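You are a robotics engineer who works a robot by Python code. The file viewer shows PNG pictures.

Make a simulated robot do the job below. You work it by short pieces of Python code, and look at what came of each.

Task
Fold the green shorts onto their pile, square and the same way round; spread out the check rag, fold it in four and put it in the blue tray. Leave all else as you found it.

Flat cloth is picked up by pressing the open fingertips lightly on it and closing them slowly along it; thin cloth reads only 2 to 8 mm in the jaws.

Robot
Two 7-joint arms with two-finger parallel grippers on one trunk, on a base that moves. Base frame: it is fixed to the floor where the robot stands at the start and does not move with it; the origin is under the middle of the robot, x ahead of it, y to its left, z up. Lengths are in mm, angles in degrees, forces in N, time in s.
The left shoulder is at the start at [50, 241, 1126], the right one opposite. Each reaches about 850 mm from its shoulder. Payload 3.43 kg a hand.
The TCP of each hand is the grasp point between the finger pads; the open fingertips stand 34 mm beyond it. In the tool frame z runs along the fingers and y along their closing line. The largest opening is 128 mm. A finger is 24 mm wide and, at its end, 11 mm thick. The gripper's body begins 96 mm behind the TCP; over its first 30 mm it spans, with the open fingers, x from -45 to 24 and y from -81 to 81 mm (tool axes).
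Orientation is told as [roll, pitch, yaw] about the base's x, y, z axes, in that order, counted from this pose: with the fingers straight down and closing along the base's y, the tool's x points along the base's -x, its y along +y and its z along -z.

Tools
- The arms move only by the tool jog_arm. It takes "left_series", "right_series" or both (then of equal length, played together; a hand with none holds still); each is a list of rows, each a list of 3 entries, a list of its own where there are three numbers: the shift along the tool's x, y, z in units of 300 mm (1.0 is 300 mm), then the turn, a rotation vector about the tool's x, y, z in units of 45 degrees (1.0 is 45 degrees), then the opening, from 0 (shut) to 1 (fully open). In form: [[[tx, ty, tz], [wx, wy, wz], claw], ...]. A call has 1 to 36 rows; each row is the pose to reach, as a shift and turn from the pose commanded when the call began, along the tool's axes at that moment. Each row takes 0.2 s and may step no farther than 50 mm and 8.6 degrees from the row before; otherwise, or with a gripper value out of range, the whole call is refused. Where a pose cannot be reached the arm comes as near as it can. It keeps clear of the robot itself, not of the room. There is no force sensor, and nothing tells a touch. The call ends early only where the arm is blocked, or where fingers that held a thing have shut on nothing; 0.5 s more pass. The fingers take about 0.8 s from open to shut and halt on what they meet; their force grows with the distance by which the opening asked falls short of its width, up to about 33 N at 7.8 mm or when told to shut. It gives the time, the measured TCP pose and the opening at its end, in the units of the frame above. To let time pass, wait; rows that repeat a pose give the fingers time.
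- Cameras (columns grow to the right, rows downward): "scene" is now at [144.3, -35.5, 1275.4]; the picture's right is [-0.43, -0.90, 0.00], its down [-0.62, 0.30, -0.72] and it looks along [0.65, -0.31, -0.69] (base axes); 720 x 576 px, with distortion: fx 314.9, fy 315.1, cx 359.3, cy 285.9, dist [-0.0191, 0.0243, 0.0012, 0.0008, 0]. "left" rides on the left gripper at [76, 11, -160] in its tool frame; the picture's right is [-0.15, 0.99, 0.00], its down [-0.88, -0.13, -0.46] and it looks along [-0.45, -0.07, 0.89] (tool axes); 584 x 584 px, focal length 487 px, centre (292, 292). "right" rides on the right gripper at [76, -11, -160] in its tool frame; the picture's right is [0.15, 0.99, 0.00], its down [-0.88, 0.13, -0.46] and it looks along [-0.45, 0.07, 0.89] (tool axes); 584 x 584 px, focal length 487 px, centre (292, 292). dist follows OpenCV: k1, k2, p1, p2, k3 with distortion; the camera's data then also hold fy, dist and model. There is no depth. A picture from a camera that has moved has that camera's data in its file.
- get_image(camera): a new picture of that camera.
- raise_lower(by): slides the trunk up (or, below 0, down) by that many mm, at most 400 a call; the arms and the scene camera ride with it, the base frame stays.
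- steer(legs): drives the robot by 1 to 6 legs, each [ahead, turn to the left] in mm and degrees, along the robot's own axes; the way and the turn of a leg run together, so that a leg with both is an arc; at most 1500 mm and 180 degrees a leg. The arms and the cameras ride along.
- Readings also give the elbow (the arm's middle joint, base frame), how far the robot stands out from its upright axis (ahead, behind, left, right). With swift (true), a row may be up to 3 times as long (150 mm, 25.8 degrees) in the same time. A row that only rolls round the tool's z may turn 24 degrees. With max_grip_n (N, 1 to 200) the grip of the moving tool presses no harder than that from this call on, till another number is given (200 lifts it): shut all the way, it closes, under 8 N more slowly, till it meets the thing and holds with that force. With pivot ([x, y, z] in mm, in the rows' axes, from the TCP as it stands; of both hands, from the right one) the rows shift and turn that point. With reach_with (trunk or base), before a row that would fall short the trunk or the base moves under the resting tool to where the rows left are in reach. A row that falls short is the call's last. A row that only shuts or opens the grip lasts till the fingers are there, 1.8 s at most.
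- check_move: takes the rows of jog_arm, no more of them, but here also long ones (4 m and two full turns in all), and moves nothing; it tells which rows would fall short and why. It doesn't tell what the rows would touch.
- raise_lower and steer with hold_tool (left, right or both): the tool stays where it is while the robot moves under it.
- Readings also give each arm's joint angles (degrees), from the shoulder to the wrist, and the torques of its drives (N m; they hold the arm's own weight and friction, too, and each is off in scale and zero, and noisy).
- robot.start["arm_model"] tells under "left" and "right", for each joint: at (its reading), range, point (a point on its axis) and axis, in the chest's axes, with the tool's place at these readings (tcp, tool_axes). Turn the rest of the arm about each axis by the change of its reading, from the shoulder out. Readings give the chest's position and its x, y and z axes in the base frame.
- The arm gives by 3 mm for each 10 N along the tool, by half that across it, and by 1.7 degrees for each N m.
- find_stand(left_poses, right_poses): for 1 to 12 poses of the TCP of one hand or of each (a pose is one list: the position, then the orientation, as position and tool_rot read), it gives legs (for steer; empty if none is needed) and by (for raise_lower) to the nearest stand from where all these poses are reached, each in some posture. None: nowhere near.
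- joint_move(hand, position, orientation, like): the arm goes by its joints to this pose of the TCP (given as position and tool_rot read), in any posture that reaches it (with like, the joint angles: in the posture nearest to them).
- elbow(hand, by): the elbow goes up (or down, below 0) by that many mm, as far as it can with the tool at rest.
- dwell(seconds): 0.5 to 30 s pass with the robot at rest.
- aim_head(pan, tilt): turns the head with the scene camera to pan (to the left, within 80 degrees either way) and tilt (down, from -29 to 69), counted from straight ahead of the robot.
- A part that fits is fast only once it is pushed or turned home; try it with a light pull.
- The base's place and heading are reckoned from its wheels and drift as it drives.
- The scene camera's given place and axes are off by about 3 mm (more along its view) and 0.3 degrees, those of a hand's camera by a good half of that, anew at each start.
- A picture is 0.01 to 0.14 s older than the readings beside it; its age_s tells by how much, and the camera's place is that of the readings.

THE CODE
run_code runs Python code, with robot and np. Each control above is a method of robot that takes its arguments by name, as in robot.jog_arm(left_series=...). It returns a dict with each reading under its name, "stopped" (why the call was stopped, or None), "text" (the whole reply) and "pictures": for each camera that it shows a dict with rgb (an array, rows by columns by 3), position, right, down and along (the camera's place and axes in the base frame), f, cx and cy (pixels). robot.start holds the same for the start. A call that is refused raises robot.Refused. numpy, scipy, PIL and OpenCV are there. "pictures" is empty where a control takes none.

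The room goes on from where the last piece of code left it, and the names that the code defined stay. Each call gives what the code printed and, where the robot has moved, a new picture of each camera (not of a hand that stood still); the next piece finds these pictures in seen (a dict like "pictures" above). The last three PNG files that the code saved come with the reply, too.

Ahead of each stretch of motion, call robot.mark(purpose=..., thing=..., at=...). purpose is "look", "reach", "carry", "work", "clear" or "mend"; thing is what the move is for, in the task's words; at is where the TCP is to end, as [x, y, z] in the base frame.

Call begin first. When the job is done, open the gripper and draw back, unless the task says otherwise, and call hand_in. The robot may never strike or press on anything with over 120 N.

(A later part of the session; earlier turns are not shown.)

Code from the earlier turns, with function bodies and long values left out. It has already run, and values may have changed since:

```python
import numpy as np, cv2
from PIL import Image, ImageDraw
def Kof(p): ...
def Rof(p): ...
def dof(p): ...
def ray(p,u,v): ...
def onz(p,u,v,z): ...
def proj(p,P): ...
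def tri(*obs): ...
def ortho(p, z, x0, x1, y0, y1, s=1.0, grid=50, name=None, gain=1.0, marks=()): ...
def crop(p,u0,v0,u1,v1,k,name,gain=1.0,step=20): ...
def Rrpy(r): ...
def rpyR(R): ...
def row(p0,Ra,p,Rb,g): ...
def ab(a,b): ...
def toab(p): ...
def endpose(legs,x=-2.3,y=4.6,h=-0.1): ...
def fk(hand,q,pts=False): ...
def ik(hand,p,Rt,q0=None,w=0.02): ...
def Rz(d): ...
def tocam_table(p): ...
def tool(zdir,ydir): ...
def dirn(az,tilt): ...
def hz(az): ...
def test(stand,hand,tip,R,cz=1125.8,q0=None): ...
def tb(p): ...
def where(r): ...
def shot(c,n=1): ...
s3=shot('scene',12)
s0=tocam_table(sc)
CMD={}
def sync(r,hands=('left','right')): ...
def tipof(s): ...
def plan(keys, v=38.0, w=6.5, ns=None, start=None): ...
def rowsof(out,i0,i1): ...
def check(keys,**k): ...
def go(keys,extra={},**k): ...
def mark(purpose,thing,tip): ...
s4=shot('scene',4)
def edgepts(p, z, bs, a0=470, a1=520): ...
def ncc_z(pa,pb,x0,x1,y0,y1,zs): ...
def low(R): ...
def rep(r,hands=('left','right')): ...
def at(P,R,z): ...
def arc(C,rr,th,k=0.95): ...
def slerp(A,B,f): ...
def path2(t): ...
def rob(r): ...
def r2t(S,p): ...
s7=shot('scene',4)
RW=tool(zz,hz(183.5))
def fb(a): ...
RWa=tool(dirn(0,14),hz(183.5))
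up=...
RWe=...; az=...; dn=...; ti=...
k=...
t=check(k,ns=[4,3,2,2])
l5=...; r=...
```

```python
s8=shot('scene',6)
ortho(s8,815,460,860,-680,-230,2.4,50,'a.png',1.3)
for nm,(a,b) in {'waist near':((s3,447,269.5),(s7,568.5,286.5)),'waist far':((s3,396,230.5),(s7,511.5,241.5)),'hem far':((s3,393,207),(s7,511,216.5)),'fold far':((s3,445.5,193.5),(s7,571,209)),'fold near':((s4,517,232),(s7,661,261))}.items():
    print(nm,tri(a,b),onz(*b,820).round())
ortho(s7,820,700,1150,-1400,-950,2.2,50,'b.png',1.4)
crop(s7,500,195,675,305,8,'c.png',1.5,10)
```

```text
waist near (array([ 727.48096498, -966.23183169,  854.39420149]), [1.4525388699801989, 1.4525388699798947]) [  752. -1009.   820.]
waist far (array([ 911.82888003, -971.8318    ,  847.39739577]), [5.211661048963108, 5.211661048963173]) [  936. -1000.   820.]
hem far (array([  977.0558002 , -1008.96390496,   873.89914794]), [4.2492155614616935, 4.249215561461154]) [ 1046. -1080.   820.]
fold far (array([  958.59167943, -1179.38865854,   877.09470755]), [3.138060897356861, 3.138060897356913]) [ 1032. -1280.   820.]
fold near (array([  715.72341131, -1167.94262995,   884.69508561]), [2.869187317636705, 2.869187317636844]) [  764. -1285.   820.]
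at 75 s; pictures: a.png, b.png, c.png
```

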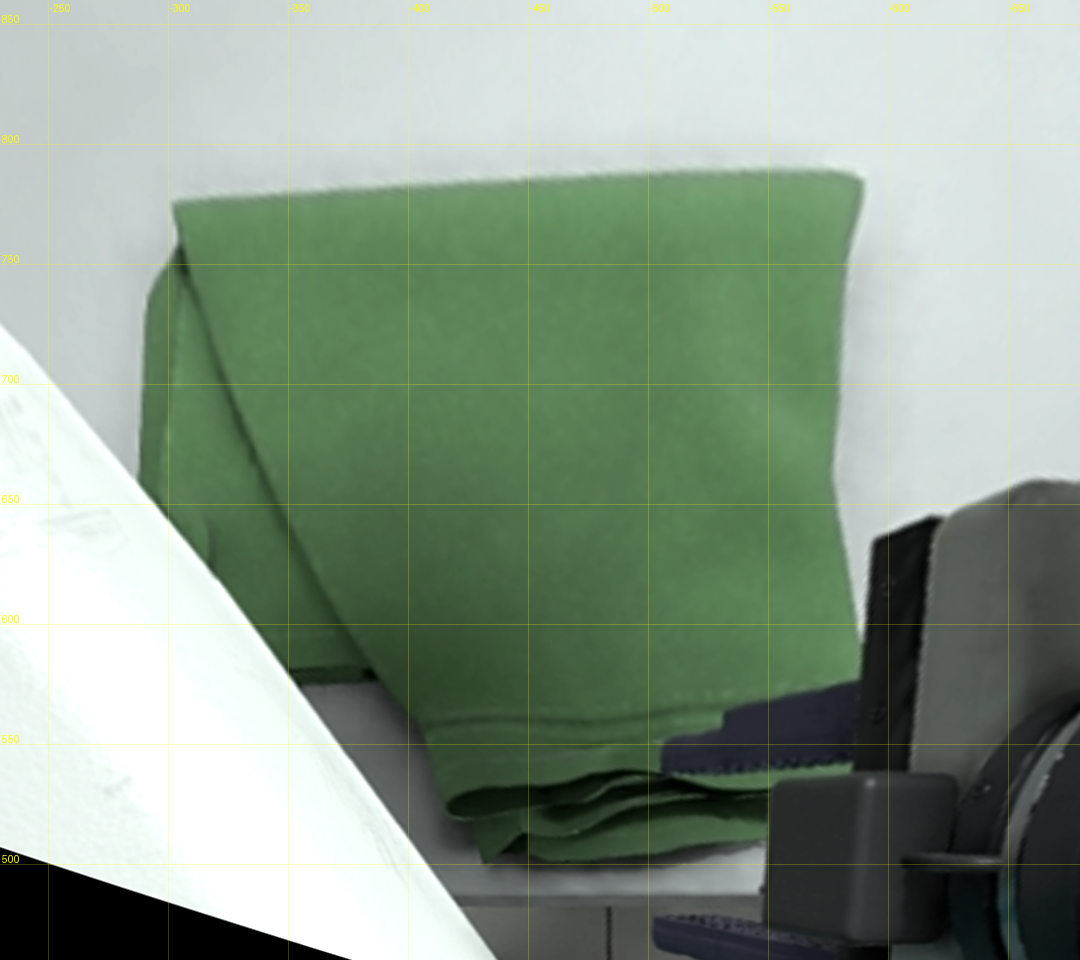

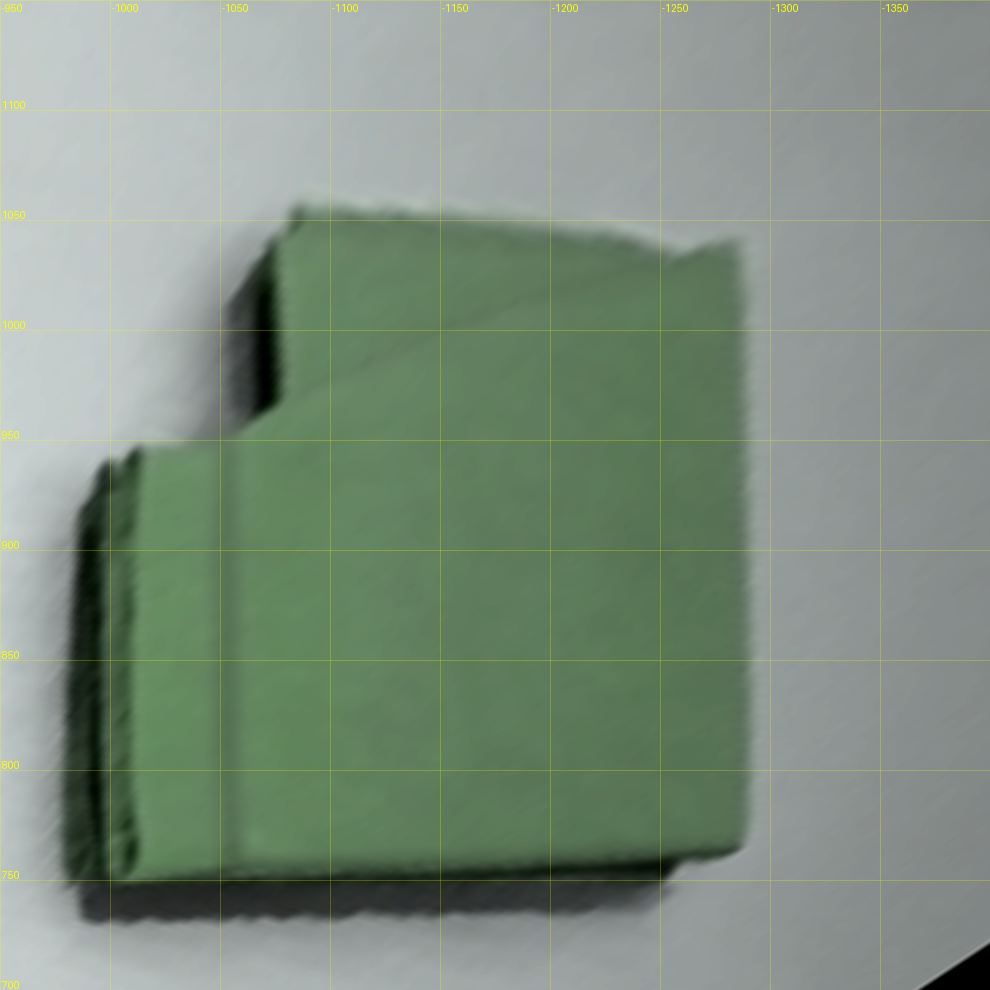

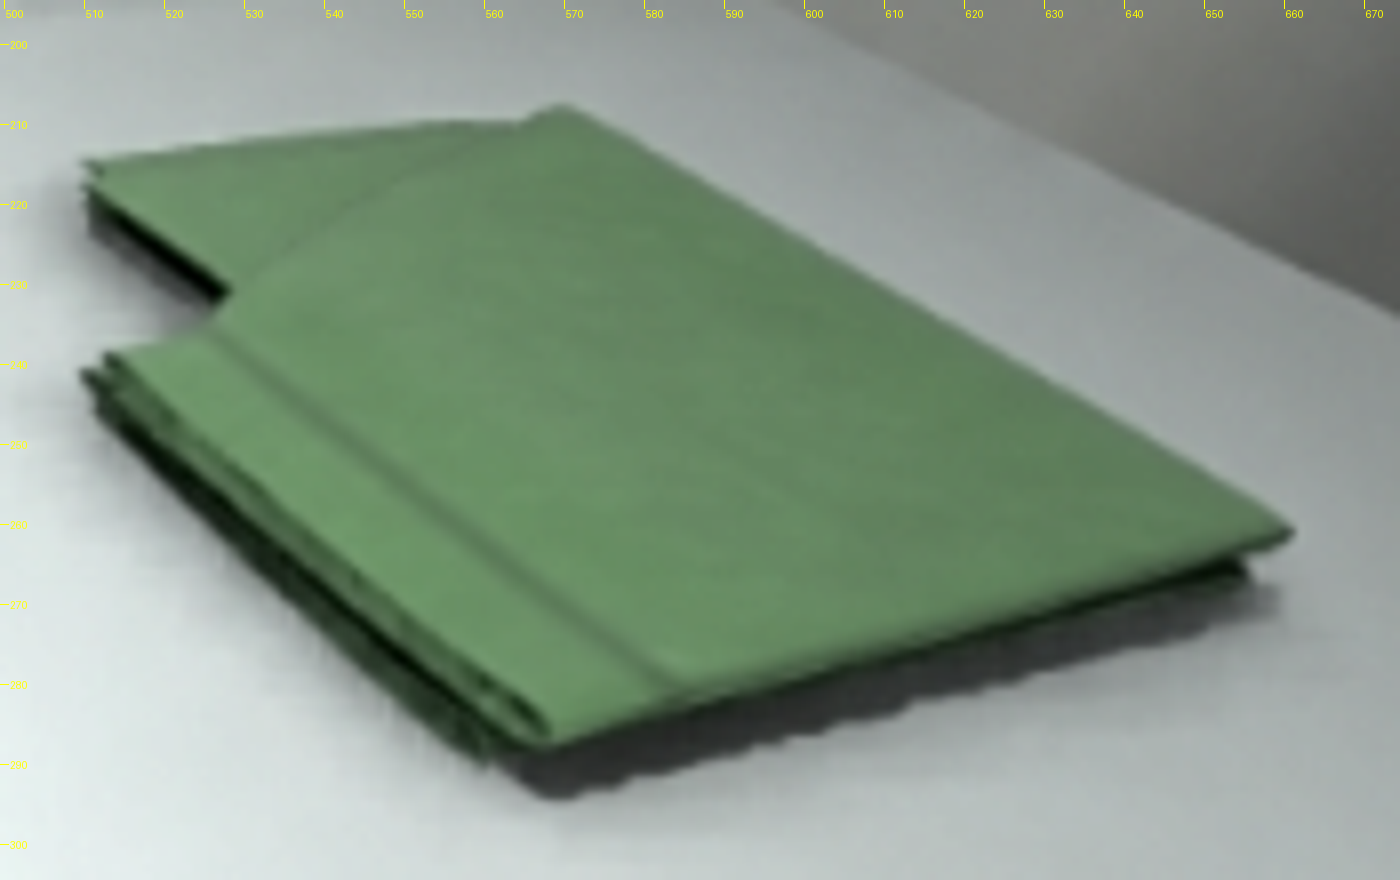

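```python
S=rob(r)
def inrob(P,S=S): return (Rz(-S[2])@(np.array(P)-np.r_[S[:2],0])).round()
for (u_,v_) in ((357,85),(425,30),(497,95),(400,160),(395,215)):
    print((u_,v_),[inrob(onz(l5,u_,v_,z)) for z in (80,160)])
def tiltR(closeaz,about_close=0,lean=0):
    # y along closeaz; about_close: fingers point toward closeaz+90; lean: fingers point toward closeaz
    z=np.array([0,0,-1.])+np.tan(np.radians(about_close))*hz(closeaz+90)+np.tan(np.radians(lean))*hz(closeaz)
    return tool(z,hz(closeaz))
S4=(277,-348,-18)
for yl in (2.6,182.6):
  print('left y',yl)
  ql=test(S4,'left',[750,-335,802],tiltR(yl),q0=[100,30,-90,100,-80,90,75 if yl>90 else 165])
  for F in ((285,-1070,-35),):
    sg=1 if yl<90 else -1
    ql=test(F,'left',[1008,-1030,1085],tiltR(yl-92.6,sg*50),q0=ql)
    ql=test(F,'left',[1008,-1140,960],tiltR(yl-92.6,sg*42),q0=ql)
    ql=test(F,'left',[1008,-1235,832],tiltR(yl-92.6,sg*30),q0=ql)
qr=test(S4,'right',[760,-555,802],tiltR(2.6),q0=[100,20,-90,100,-80,90,-30])
qr=test(F,'right',[790,-1030,1085],tiltR(-90,40),q0=qr)
qr=test(F,'right',[790,-1140,960],tiltR(-90,25),q0=qr)
qr=test(F,'right',[790,-1235,832],tiltR(-90,5),q0=qr)
```

```text
(357, 85) [array([113., 275.,  80.]), array([130., 250., 160.])]
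(425, 30) [array([113., 122.,  80.]), array([129., 110., 160.])]
(497, 95) [array([-66.,  82.,  80.]), array([-35.,  73., 160.])]
(400, 160) [array([-68., 300.,  80.]), array([-36., 273., 160.])]
(395, 215) [array([-175.,  388.,   80.]), array([-135.,  354.,  160.])]
left y 2.6
left tcp [ 446.  159. -290.] err 0.0 0.0 q [  56.   32.  -56.  104. -116.  109.  169.] elb [ 280.  393. -142.] wr [446. 159. -54.]
left tcp [548. 433. -19.] err 0.0 0.0 q [  86.   64.  -59.  110. -133.  101.   65.] elb [202. 512.  -1.] wr [400. 329. 133.]
left tcp [ 614.  344. -141.] err 0.0 0.0 q [  77.   47.  -66.   97. -139.   96.   74.] elb [273. 453. -41.] wr [484. 254.  35.]
left tcp [ 673.  270. -264.] err 0.0 0.0 q [  72.   27.  -69.   67. -138.   85.   71.] elb [324. 364. -80.] wr [576. 202. -60.]
left y 182.6
left tcp [ 446.  159. -290.] err 0.0 0.0 q [  90.   39. -100.  104.  -92.   80.   -4.] elb [305. 419.  -2.] wr [446. 158. -54.]
left tcp [548. 433. -19.] err 0.0 0.0 q [ 122.   66. -104.  110. -121.   88. -105.] elb [173. 517.  72.] wr [400. 329. 133.]
left tcp [ 614.  344. -141.] err 0.0 0.0 q [ 106.   48. -106.   97. -122.   81.  -93.] elb [265. 458.  57.] wr [484. 254.  35.]
left tcp [ 673.  270. -264.] err 0.0 0.0 q [  91.   28. -104.   67. -114.   71.  -98.] elb [333. 369.   0.] wr [576. 202. -60.]
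right tcp [ 523.  -48. -290.] err 0.0 0.0 q [ 89.  13. -98.  73. -89.  81. -51.] elb [ 356. -293.  -10.] wr [523. -48. -54.]
right tcp [373. 310. -15.] err 15.7 6.3 q [127. -20. -90.  78. -91.  62.  71.] elb [ 276. -116.  173.] wr [258. 184. 159.]
right tcp [ 442.  224. -135.] err 0.0 0.0 q [113. -17. -99.  71. -85.  67.  56.] elb [ 318. -129.  110.] wr [360. 167.  79.]
right tcp [ 506.  153. -260.] err 0.1 0.0 q [ 89. -20. -96.  43. -89.  81.  28.] elb [ 334. -116.   -4.] wr [489. 141. -25.]
at 75 s; pictures: none, as the robot has not moved
```

```python
mark("reach","green shorts, folded edge",[750,-338,836])
r=robot.steer(legs=[[0,37]]);where(r);sync(r)
r=robot.aim_head(pan=8,tilt=45)
RPl=tiltR(182.6,-20,0);RPr=tiltR(2.6,20,0)
PL=np.array([752,-338,802.]);PR=np.array([761,-548,802.])
k={'left':[([640,-330,930],slerp(CMD['left'][1],RPl,.6),60),(PL-80*RPl[:,2],RPl,72)],'right':[([680,-660,930],slerp(CMD['right'][1],RPr,.6),72),(PR-80*RPr[:,2],RPr,72)]}
t=check({'left':k['left']+[(PL,RPl,72)],'right':k['right']+[(PR,RPr,72)]})
```

```text
robot a,b,heading [ 277. -341.] -18.0 stopped None chest z 1125.4
left tcp [ 539.9 -354.1  932.5] tip [ 541.5 -342.6  900.5] z [ 0.05  0.34 -0.94] y [-0.78 -0.58 -0.25] w 45.1 q [109.  10. -98. 122. -67.  94.  75.] tq [9.27, 0.99, 5.25, -1.86, 0.15, 0.37, -0.03]
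right tcp [ 599.7 -736.9  993.3] tip [ 599.8 -736.9  959.3] z [ 0.  0. -1.] y [ 0.95 -0.31  0.  ] w 70.4 q [104.  57. -89. 107. -78. 100. -39.] tq [10.98, -1.32, 6.48, -0.73, 0.1, -0.16, -0.03]
9 rows: every row is in reach
at 78 s; pictures: scene, right, left
```

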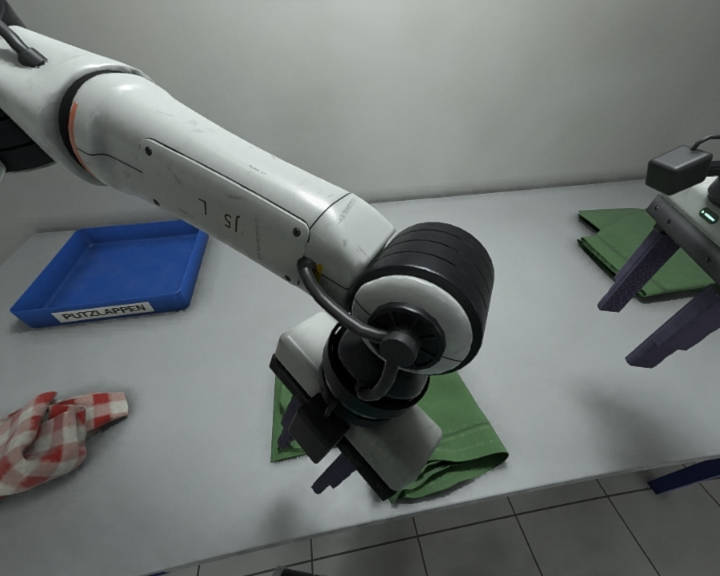

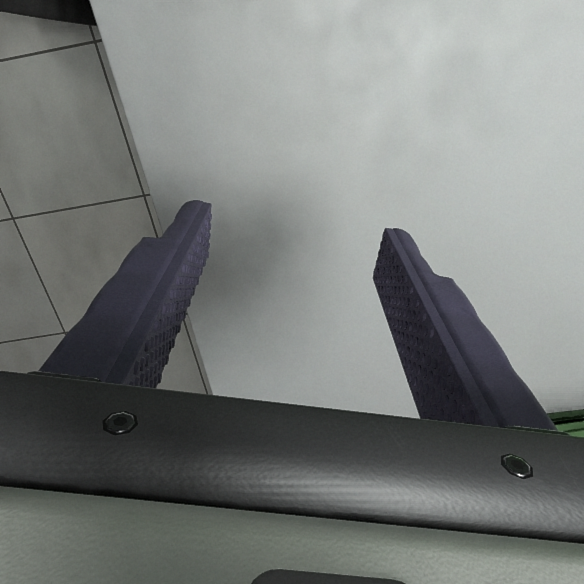

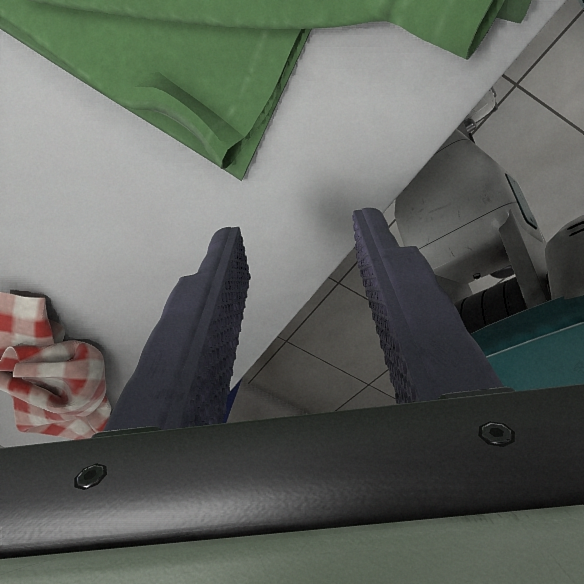

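```python
r=go(k,v=30);where(r)
l9=shot('left',3);r9=shot('right',3);s9=shot('scene',3)
mk=[PL+36*RPl[:,1],PL-36*RPl[:,1],PR+36*RPr[:,1],PR-36*RPr[:,1]]
ortho(l9,812,620,880,-480,-220,3,50,'a.png',1.2,mk);ortho(r9,812,620,880,-700,-420,3,50,'b.png',1.2,mk);ortho(s9,812,460,860,-680,-230,2.2,50,'c.png',1.3,mk);
```

```text
robot a,b,heading [ 277. -341.] -18.0 stopped None chest z 1125.2
left tcp [ 754.  -376.6  909. ] tip [ 753.5 -365.   877.1] z [-0.01  0.34 -0.94] y [-1.   -0.05 -0.  ] w 72.3 q [ 103.   15. -107.   83.  -77.   98.   -4.] tq [12.94, 1.65, 5.28, -1.98, -0.09, 0.26, -0.06]
right tcp [ 762.7 -586.2  909.2] tip [ 762.1 -574.5  877.3] z [-0.02  0.34 -0.94] y [ 1.    0.05 -0.  ] w 70.4 q [ 88.  24. -86.  70. -74.  85. -66.] tq [16.05, 0.25, 6.32, 0.62, 0.34, -0.29, 0.05]
at 81 s; pictures: scene, right, left, a.png, b.png, c.png
```

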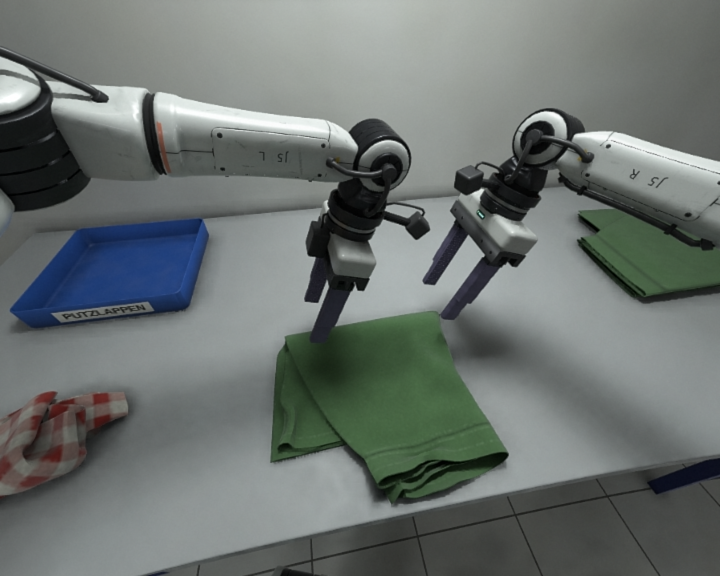

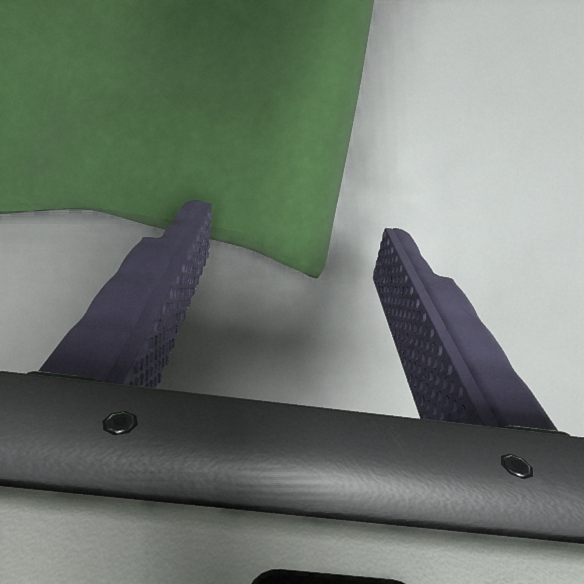

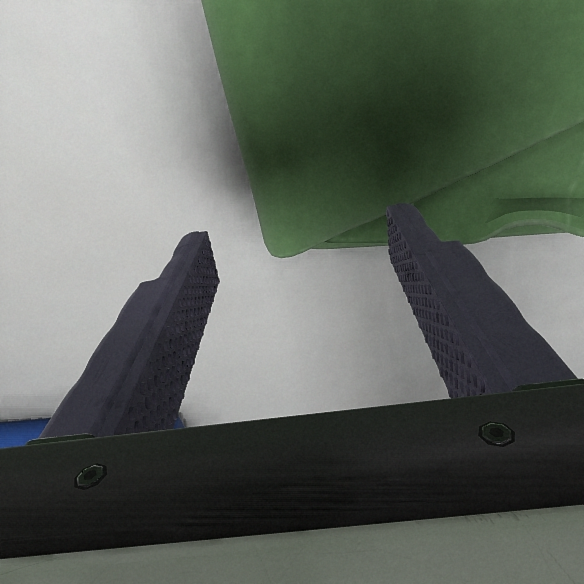

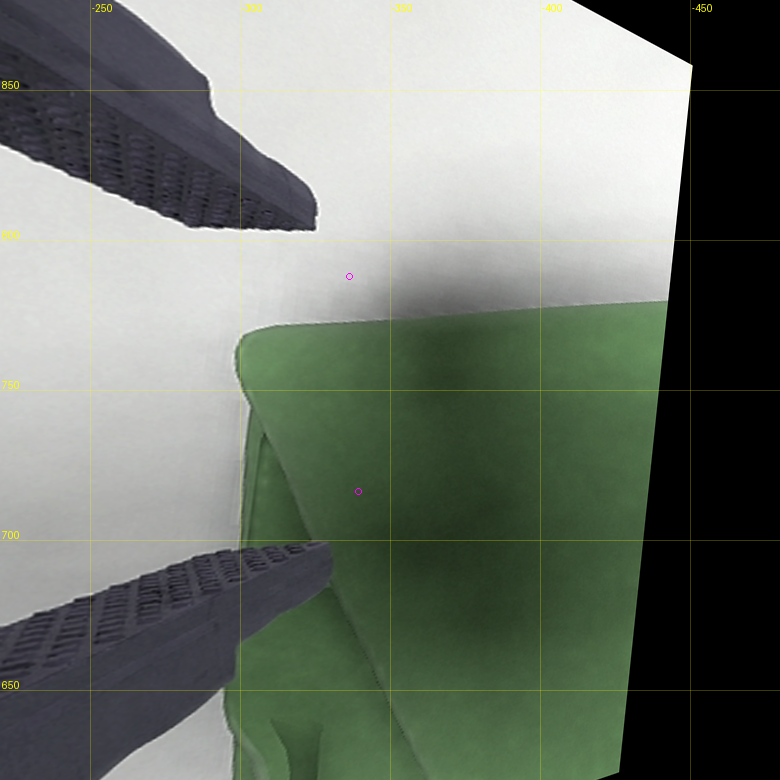

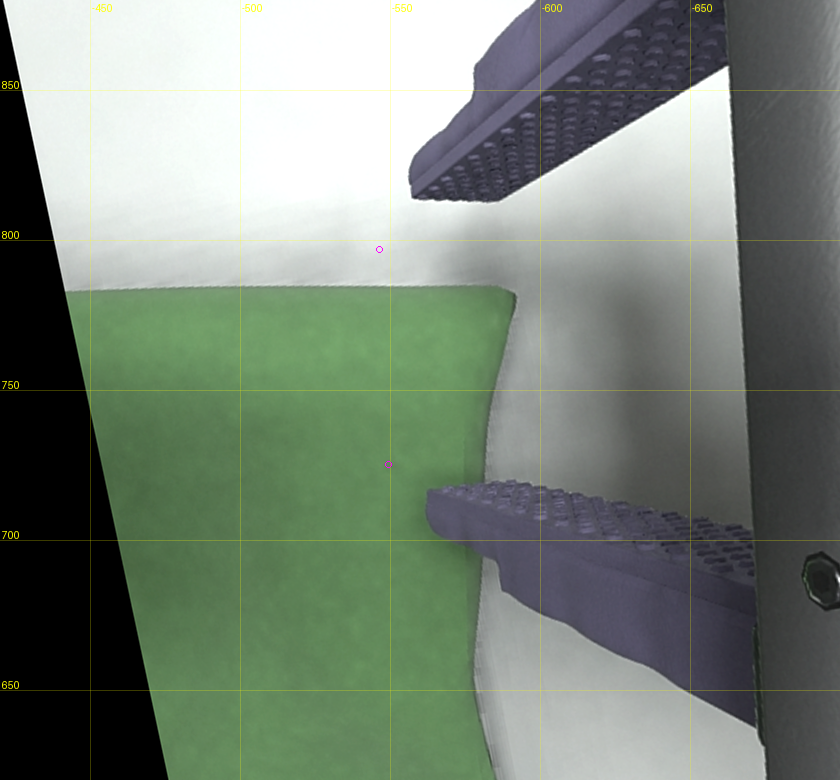

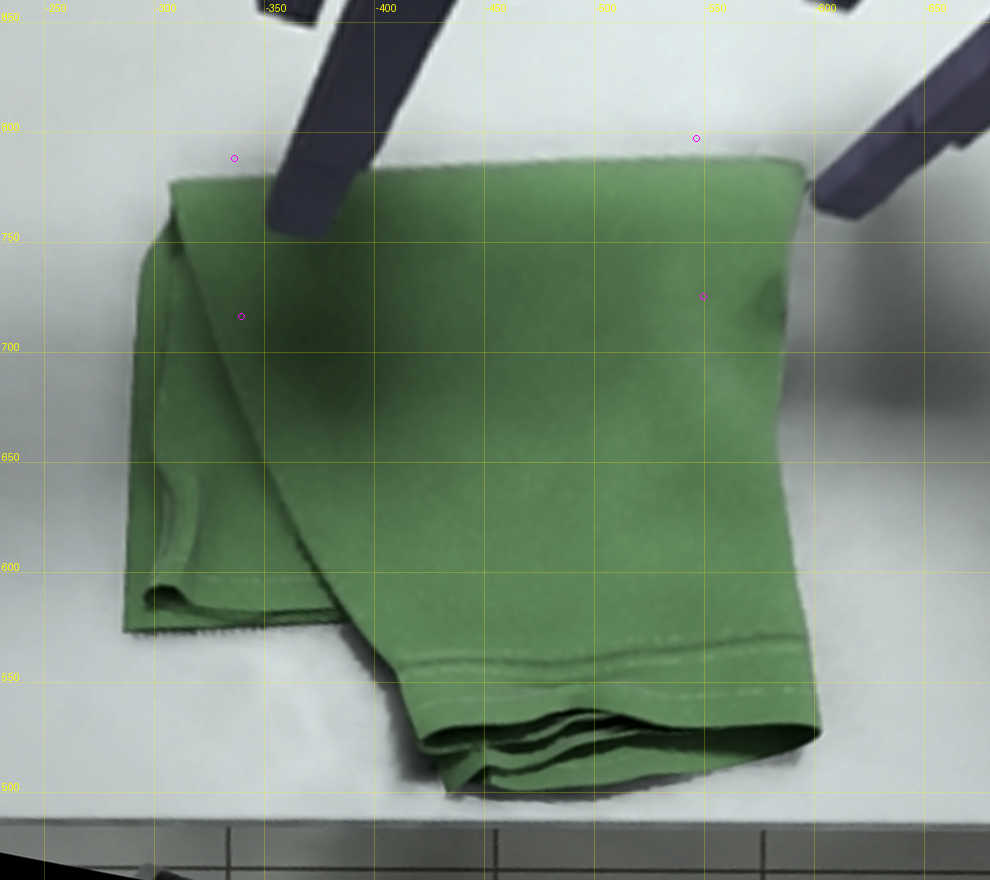

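```python
RPl=tiltR(182.6,-20,5);RPr=tiltR(2.6,20,-5)
PL=np.array([744,-343,806.3]);PR=np.array([755,-546,806.3])
k={'left':[(PL-22*RPl[:,2],RPl,72),(PL,RPl,72)],'right':[(PR-22*RPr[:,2],RPr,72),(PR,RPr,72)]}
t=check(k,ns=[3,3])
if 'every row' in t:
    mark("reach","green shorts, folded edge",PL+[0,-12,32])
    r=go(k,ns=[3,3]);rep(r)
```

```text
6 rows: every row is in reach
  left cmd low z 802.2 meas-cmd [-0.1 -1.4  2.3] w 72.3 tq [10.07, -0.12, 3.67, -0.55, 0.07, 0.34, -0.03]
  right cmd low z 802.2 meas-cmd [ 0.7 -0.5  2.2] w 70.4 tq [13.4, -1.54, 4.56, 0.62, 0.41, -0.25, -0.06]
at 82 s; pictures: scene, right, left
```

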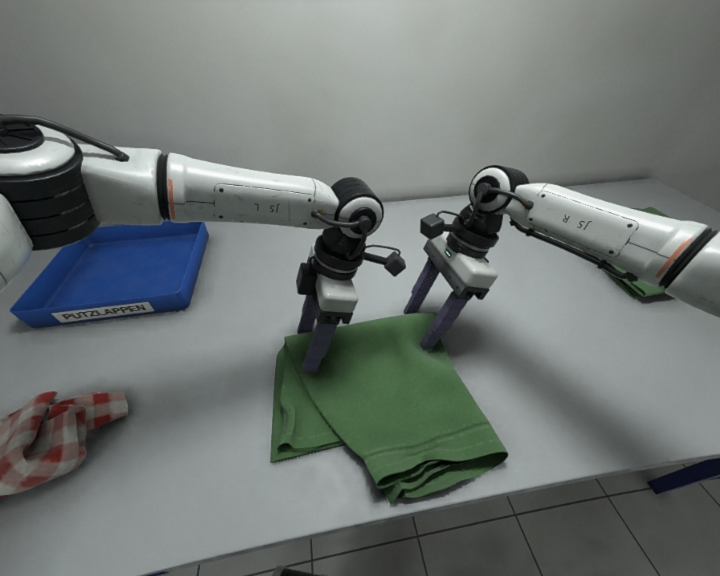

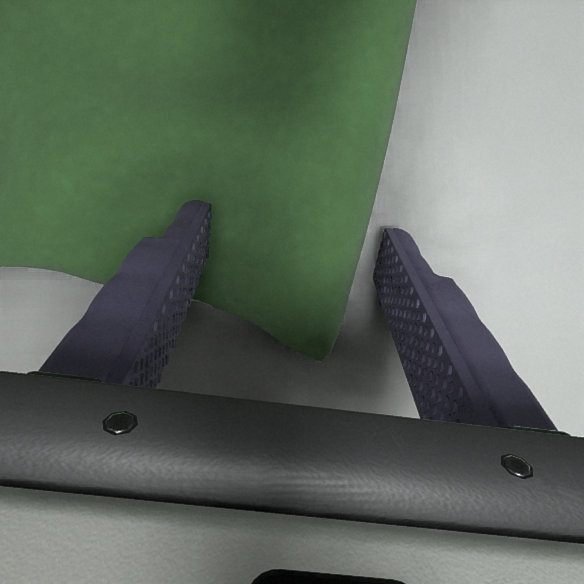

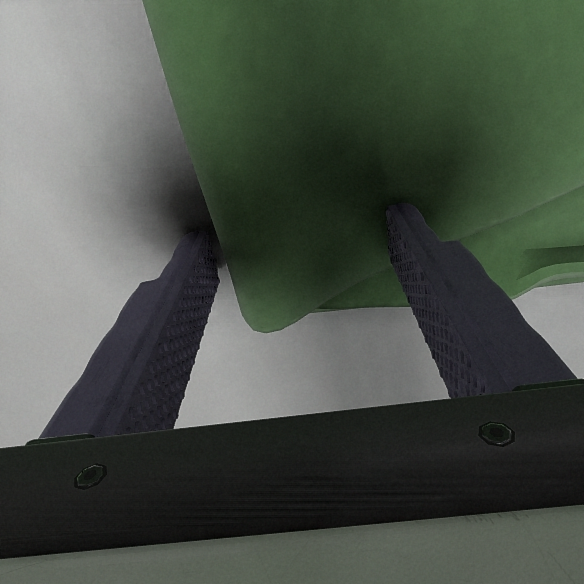

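```python
d=np.array([-27,-1.2,0.5])
r=go({'left':[(PL+d,RPl,16),(None,None,0),(None,None,0)],'right':[(PR+d,RPr,16),(None,None,0),(None,None,0)]},ns=[8,2,2]);rep(r)
if r['stopped']:
    r=go({'left':[(None,None,0),(None,None,0)],'right':[(None,None,0),(None,None,0)]},ns=[1,2]);rep(r)
s5=shot('scene',3);crop(s5,250,260,530,520,4,'a.png',1.5,20)
```

```text
left cmd low z 802.7 meas-cmd [ 0.9 -0.6  4.8] w 12.2 tq [8.43, 0.87, 2.2, -0.14, 0.0, -0.26, -0.02]
  right cmd low z 802.7 meas-cmd [1.4 1.8 4.9] w 12.8 tq [11.39, 0.67, 2.94, 0.54, -0.17, 0.41, -0.02]
at 85 s; pictures: scene, right, left, a.png
```

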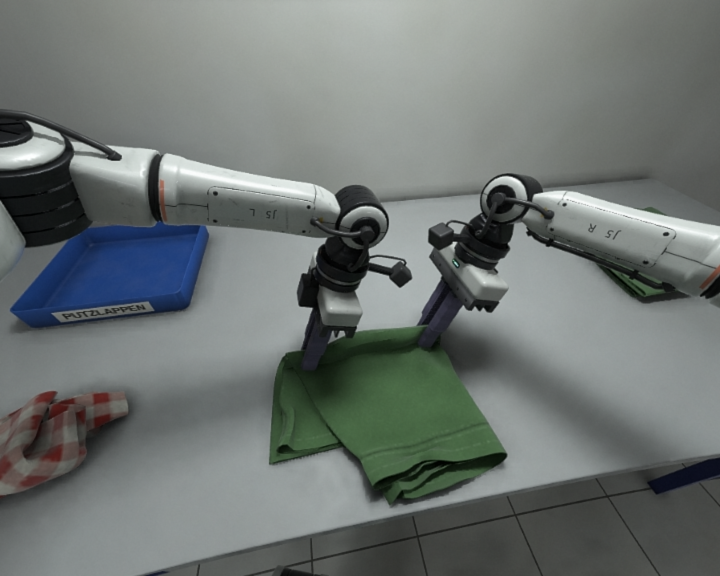

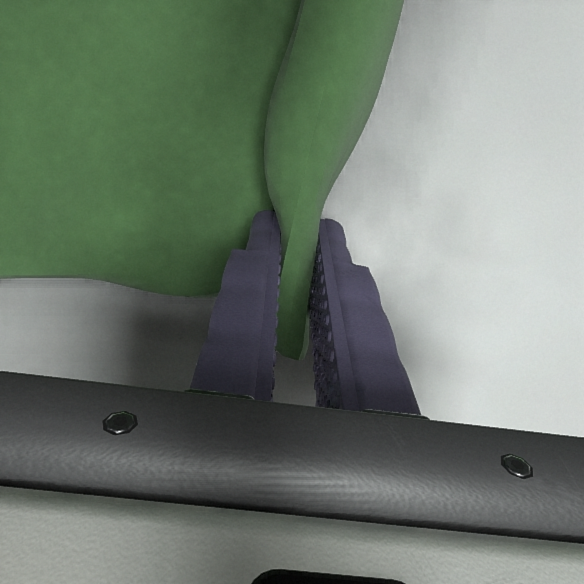

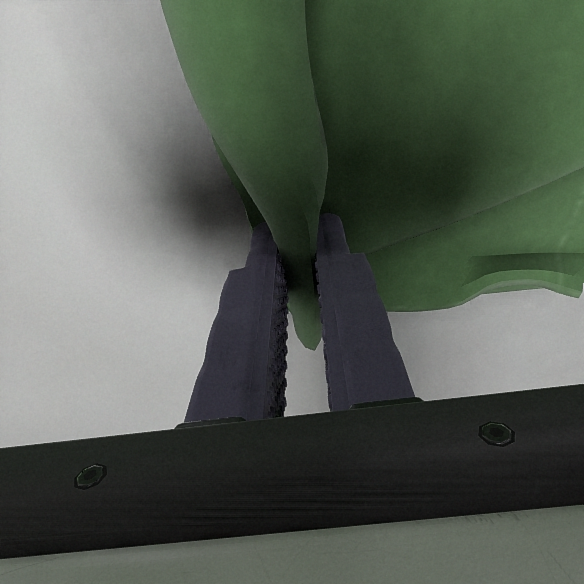

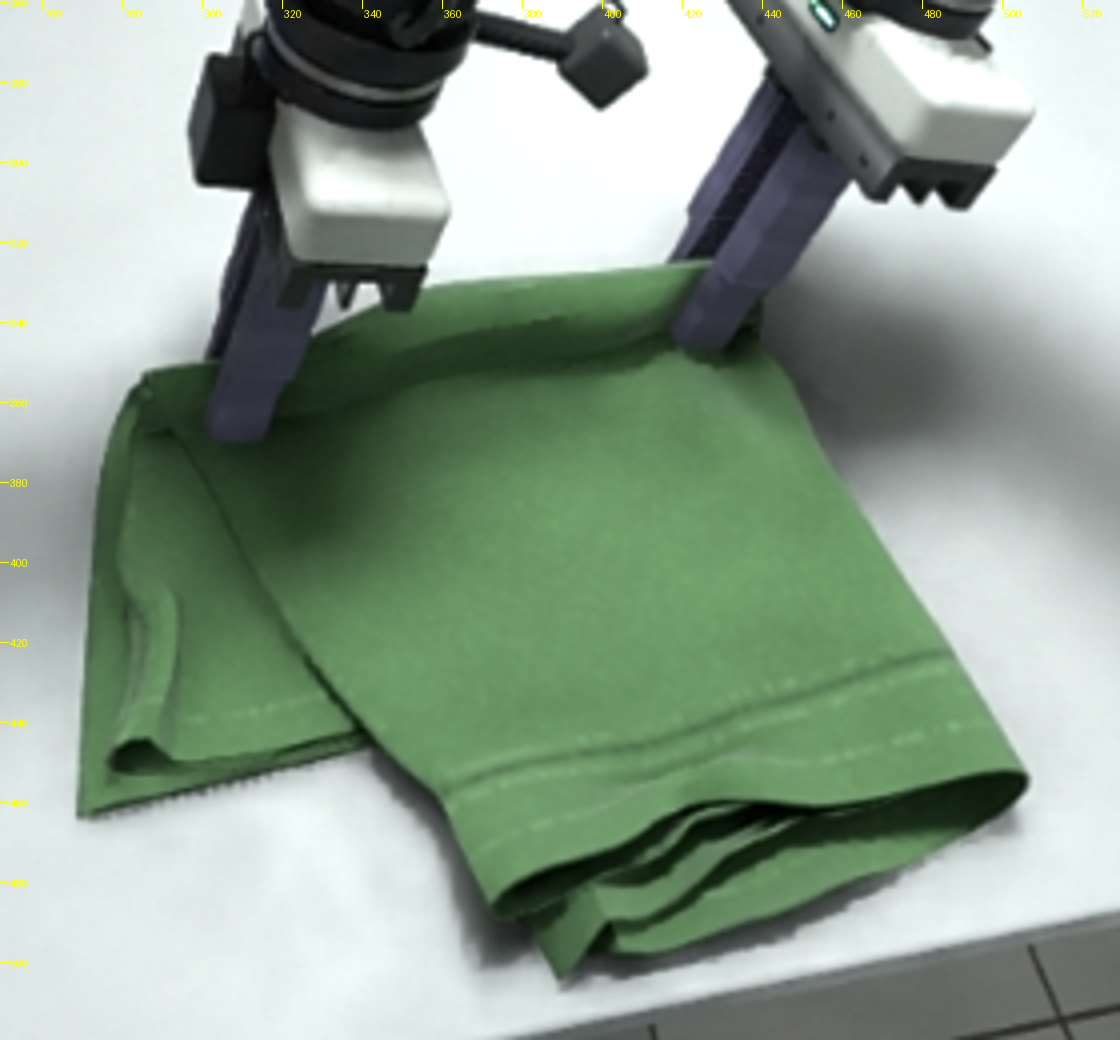

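```python
s10=shot('scene',8)
crop(s10,0,205,220,340,6,'a.png',1.8,10)
crop(s0,225,160,350,245,10,'b.png',1.8,10)
F=(283,-1055,-30);S=rob(r)
def viaF(P,R,F=F,S=S):
    Q=Rz(S[2]-F[2]);return Q@(np.array(P,float)-np.r_[F[:2],0])+np.r_[S[:2],0],Q@R
cl,Rcl=viaF([1012,-1020,1090],tiltR(90,-48,0));cr,Rcr=viaF([809,-1020,1090],tiltR(-90,48,0));print(cl.round(),cr.round())
c0=(tipof('left')+tipof('right'))/2;c1=(cl+cr)/2;half=101.7
def pair(c,ang,tilt,lean=0):
    # ang: direction from the right tip to the left tip; fingers point toward the left tip by tilt
    e=hz(ang);return (np.array(c)+half*e,tiltR(ang+90,-tilt,lean),0),(np.array(c)-half*e,tiltR(ang-90,tilt,-lean),0)
kp=[pair(c0+[-4,0,25],92.8,20,5),pair(c0+[-45,0,150],92.8,28,3),pair([715,-400,1065],78,40),pair([790,-285,1090],45,46),pair(c1,12,48)]
k={'left':[p[0] for p in kp],'right':[p[1] for p in kp]}
t=check(k,v=32,w=5.5)
```

```text
[ 983. -156. 1090.] [ 785. -198. 1090.]
22 rows: right hand would fall short: row 22 (row 22: the arm would meet the robot's body; short by 32.0 mm and 5.0 degrees; no clear posture reaches the last pose from here; with reach_with the robot looks for a place from which the rows are in reach)
at 85 s; pictures: scene, a.png, b.png
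```

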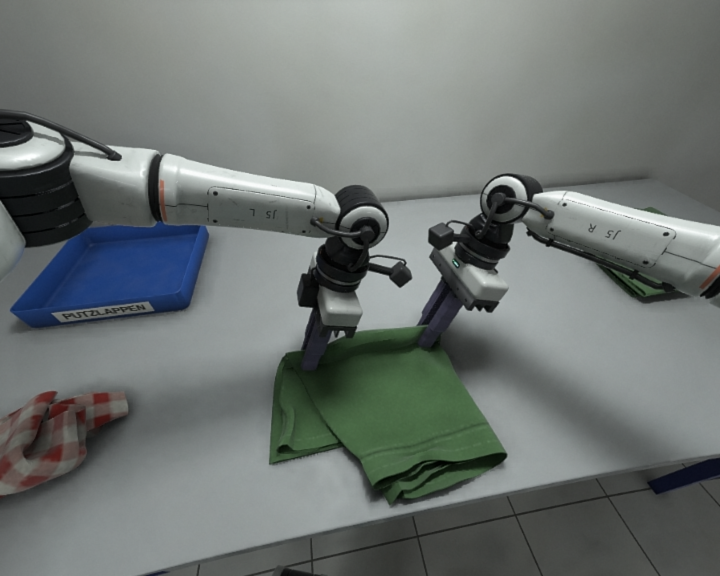

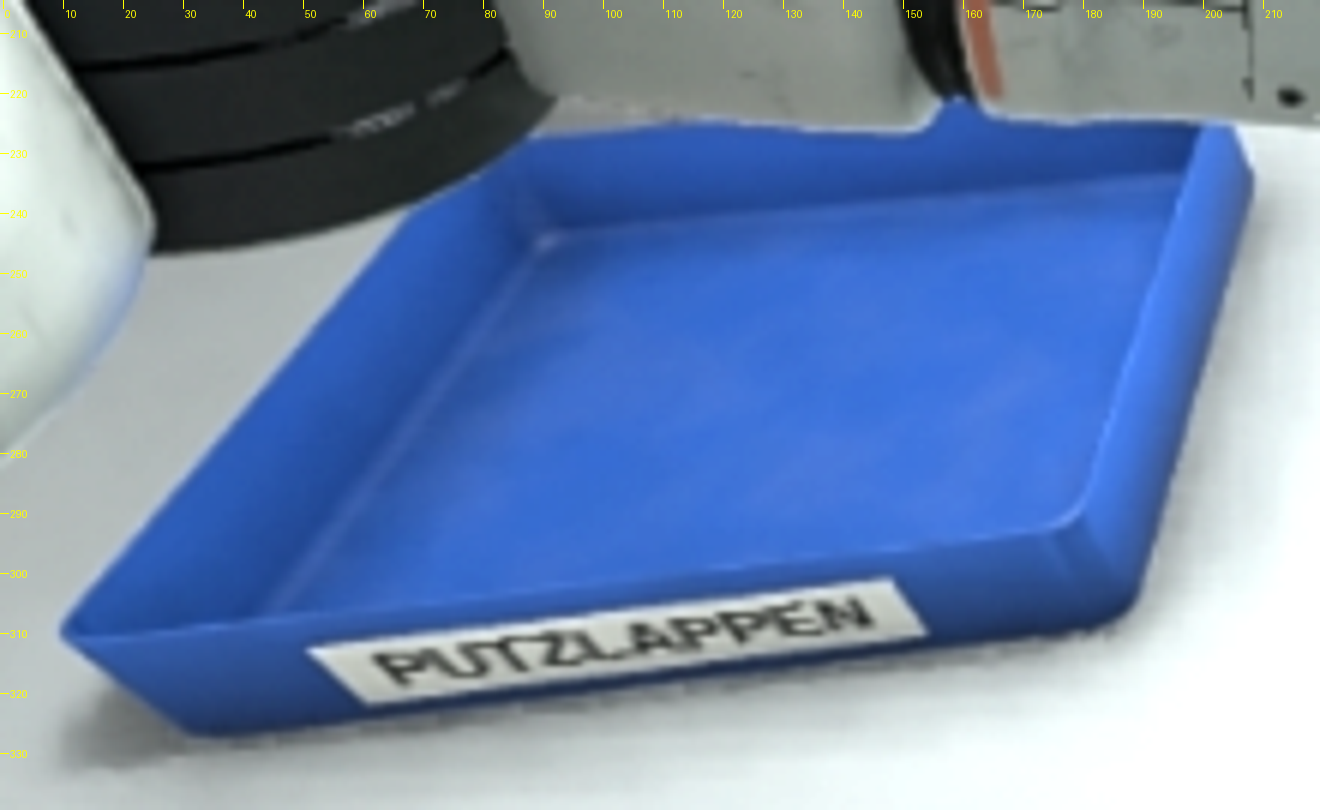

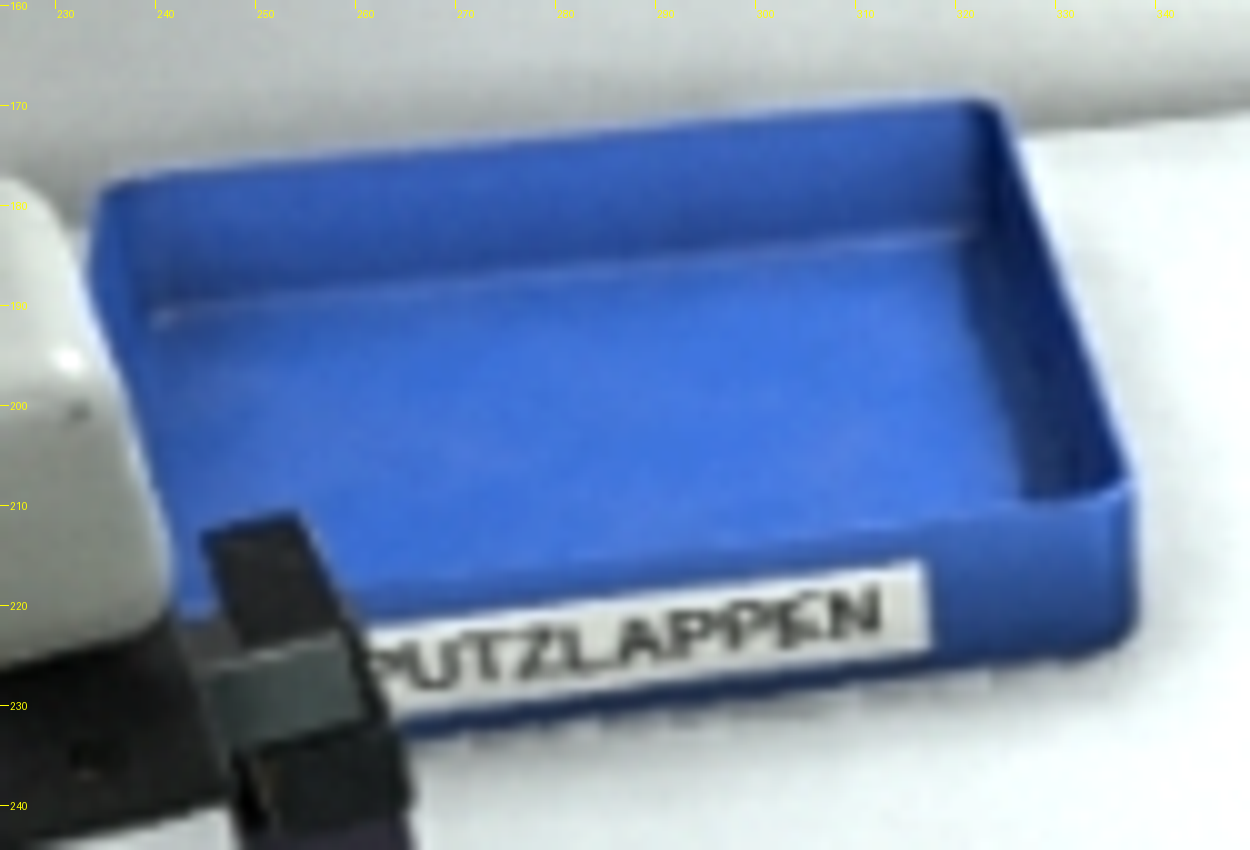

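```python
print('rim',tri((s10,178.5,291),(s0,336,208.5)),'label',tri((s10,148,301),(s0,316.5,215.7)))
def lay(F,t0,t1,z0=1075):
    out=[]
    for b,z,ti in((-1015,z0,t0),(-1060,1010,t0*.8+t1*.2),(-1150,915,(t0+t1)/2),(-1231,833,t1)):
        (a,Ra_,_),(c,Rc,_)=pair([910.5,b,z],0,ti)
        out.append(((*viaF(a,Ra_,F),0),(*viaF(c,Rc,F),0)))
    return out
for F in ((283,-1010,-30),(283,-1020,-25),(283,-980,-30),(283,-990,-35)):
  for t0,t1 in((36,30),(42,34),(48,34)):
    L_=lay(F,t0,t1)
    kk={'left':[p[0] for p in kp[:3]+L_],'right':[p[1] for p in kp[:3]+L_]}
    print(F,t0,t1,end=' ');out=plan(kk,v=32,w=5.5);n=len(out['left']);idx=np.unique(np.linspace(0,n-1,min(n,36)).round().astype(int))
    print(n,robot.check_move(**rowsof({s:[o[i] for i in idx] for s,o in out.items()},0,99))['text'][:200].replace('\n',' | '))
```

```text
rim (array([ 897.96681536, -111.04578521,  841.45288338]), [1.0738259800940717, 1.0738259800940266]) label (array([887.71122175, -55.96032296, 833.74168274]), [0.2291707940044252, 0.22917079400419707])
(283, -1010, -30) 36 30 32 right hand would fall short: row 21, 22, 23 (row 21: the arm would meet the robot's body; short by 9.0 mm and 4.0 degrees; the last pose is in reach with the trunk moved by -200.0 mm; with reach_with 
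(283, -1010, -30) 42 34 32 right hand would fall short: row 22 (row 22: the arm would meet the robot's body; short by 7.0 mm and 4.0 degrees; the last pose is in reach with the trunk moved by -200.0 mm; with reach_with the robo
(283, -1010, -30) 48 34 32 every row is in reach
(283, -1020, -25) 36 30 33 right hand would fall short: row 23 (row 23: the arm would meet the robot's body; short by 4.0 mm and 3.0 degrees; the last pose is in reach with the trunk moved by -200.0 mm; with reach_with the robo
(283, -1020, -25) 42 34 32 every row is in reach
(283, -1020, -25) 48 34 32 every row is in reach
(283, -980, -30) 36 30 32 every row is in reach
(283, -980, -30) 42 34 32 every row is in reach
(283, -980, -30) 48 34 32 every row is in reach
(283, -990, -35) 36 30 31 right hand would fall short: row 20, 21, 22 (row 20: the arm would meet the robot's body; short by 15.0 mm and 5.0 degrees; the last pose is in reach with the trunk moved by -200.0 mm; with reach_with
(283, -990, -35) 42 34 31 right hand would fall short: row 20, 21, 22 (row 20: the arm would meet the robot's body; short by 7.0 mm and 3.0 degrees; the last pose is in reach with the trunk moved by -200.0 mm; with reach_with 
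(283, -990, -35) 48 34 31 right hand would fall short: row 21 (row 21: the arm would meet the robot's body; short by 7.0 mm and 4.0 degrees; the last pose is in reach with the trunk moved by -200.0 mm; with reach_with the robo
at 85 s; pictures: scene
```

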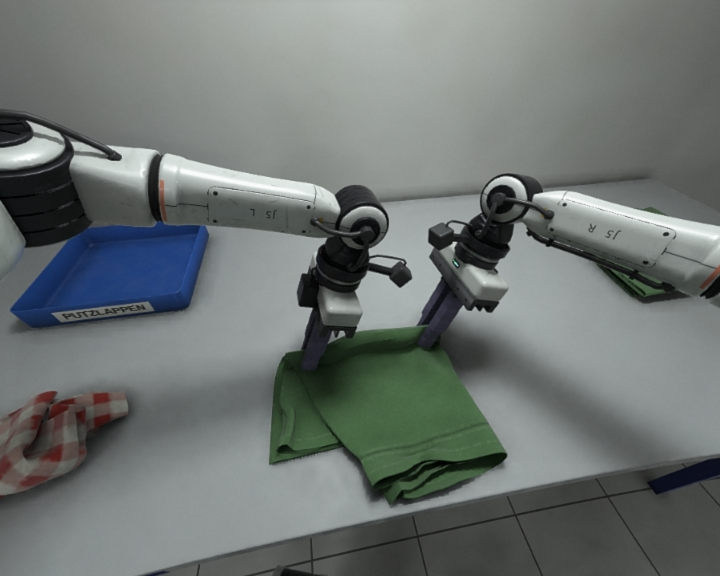

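```python
F=(281,-985,-28);L_=lay(F,42,33,1075)
print([p[0].round() for p in L_[0]])
kp=[pair(c0+[-4,0,25],92.8,20,5),pair(c0+[-45,0,150],92.8,26,3),pair([720,-420,1062],78,35),pair([810,-350,1078],45,40),L_[0]]
k={'left':[p[0] for p in kp],'right':[p[1] for p in kp]}
t=check({'left':[p[0] for p in kp+L_[1:]],'right':[p[1] for p in kp+L_[1:]]},v=30,w=5)
if 'every row' in t:
    mark("carry","green shorts, to their pile",L_[0][0][0])
    r=go(k,v=28,w=5);where(r)
    s5=shot('scene',2);Image.fromarray(s5['rgb']).resize((1440,1152),Image.LANCZOS).save('a.png')
```

```text
[array([1003., -244., 1075.]), array([ 803., -280., 1075.])]
34 rows: every row is in reach
robot a,b,heading [ 278. -341.] -18.0 stopped None chest z 1125.8
left tcp [ 979.3 -247.4 1100.7] tip [1001.4 -243.3 1075.2] z [ 0.65  0.12 -0.75] y [-0.18  0.98  0.01] w 10.6 q [ 130.   36. -123.   86.  -98.   73. -106.] tq [12.22, -0.84, 4.64, -4.47, -1.86, -0.5, -0.08]
right tcp [ 780.9 -282.8 1100.2] tip [ 803.3 -278.8 1074.9] z [ 0.66  0.12 -0.74] y [ 0.17 -0.98 -0.  ] w 11.5 q [121. -12. -92.  80. -98.  70.  71.] tq [12.39, 5.04, 7.12, -2.15, -0.53, -0.22, 0.1]
at 90 s; pictures: scene, right, left, a.png
```

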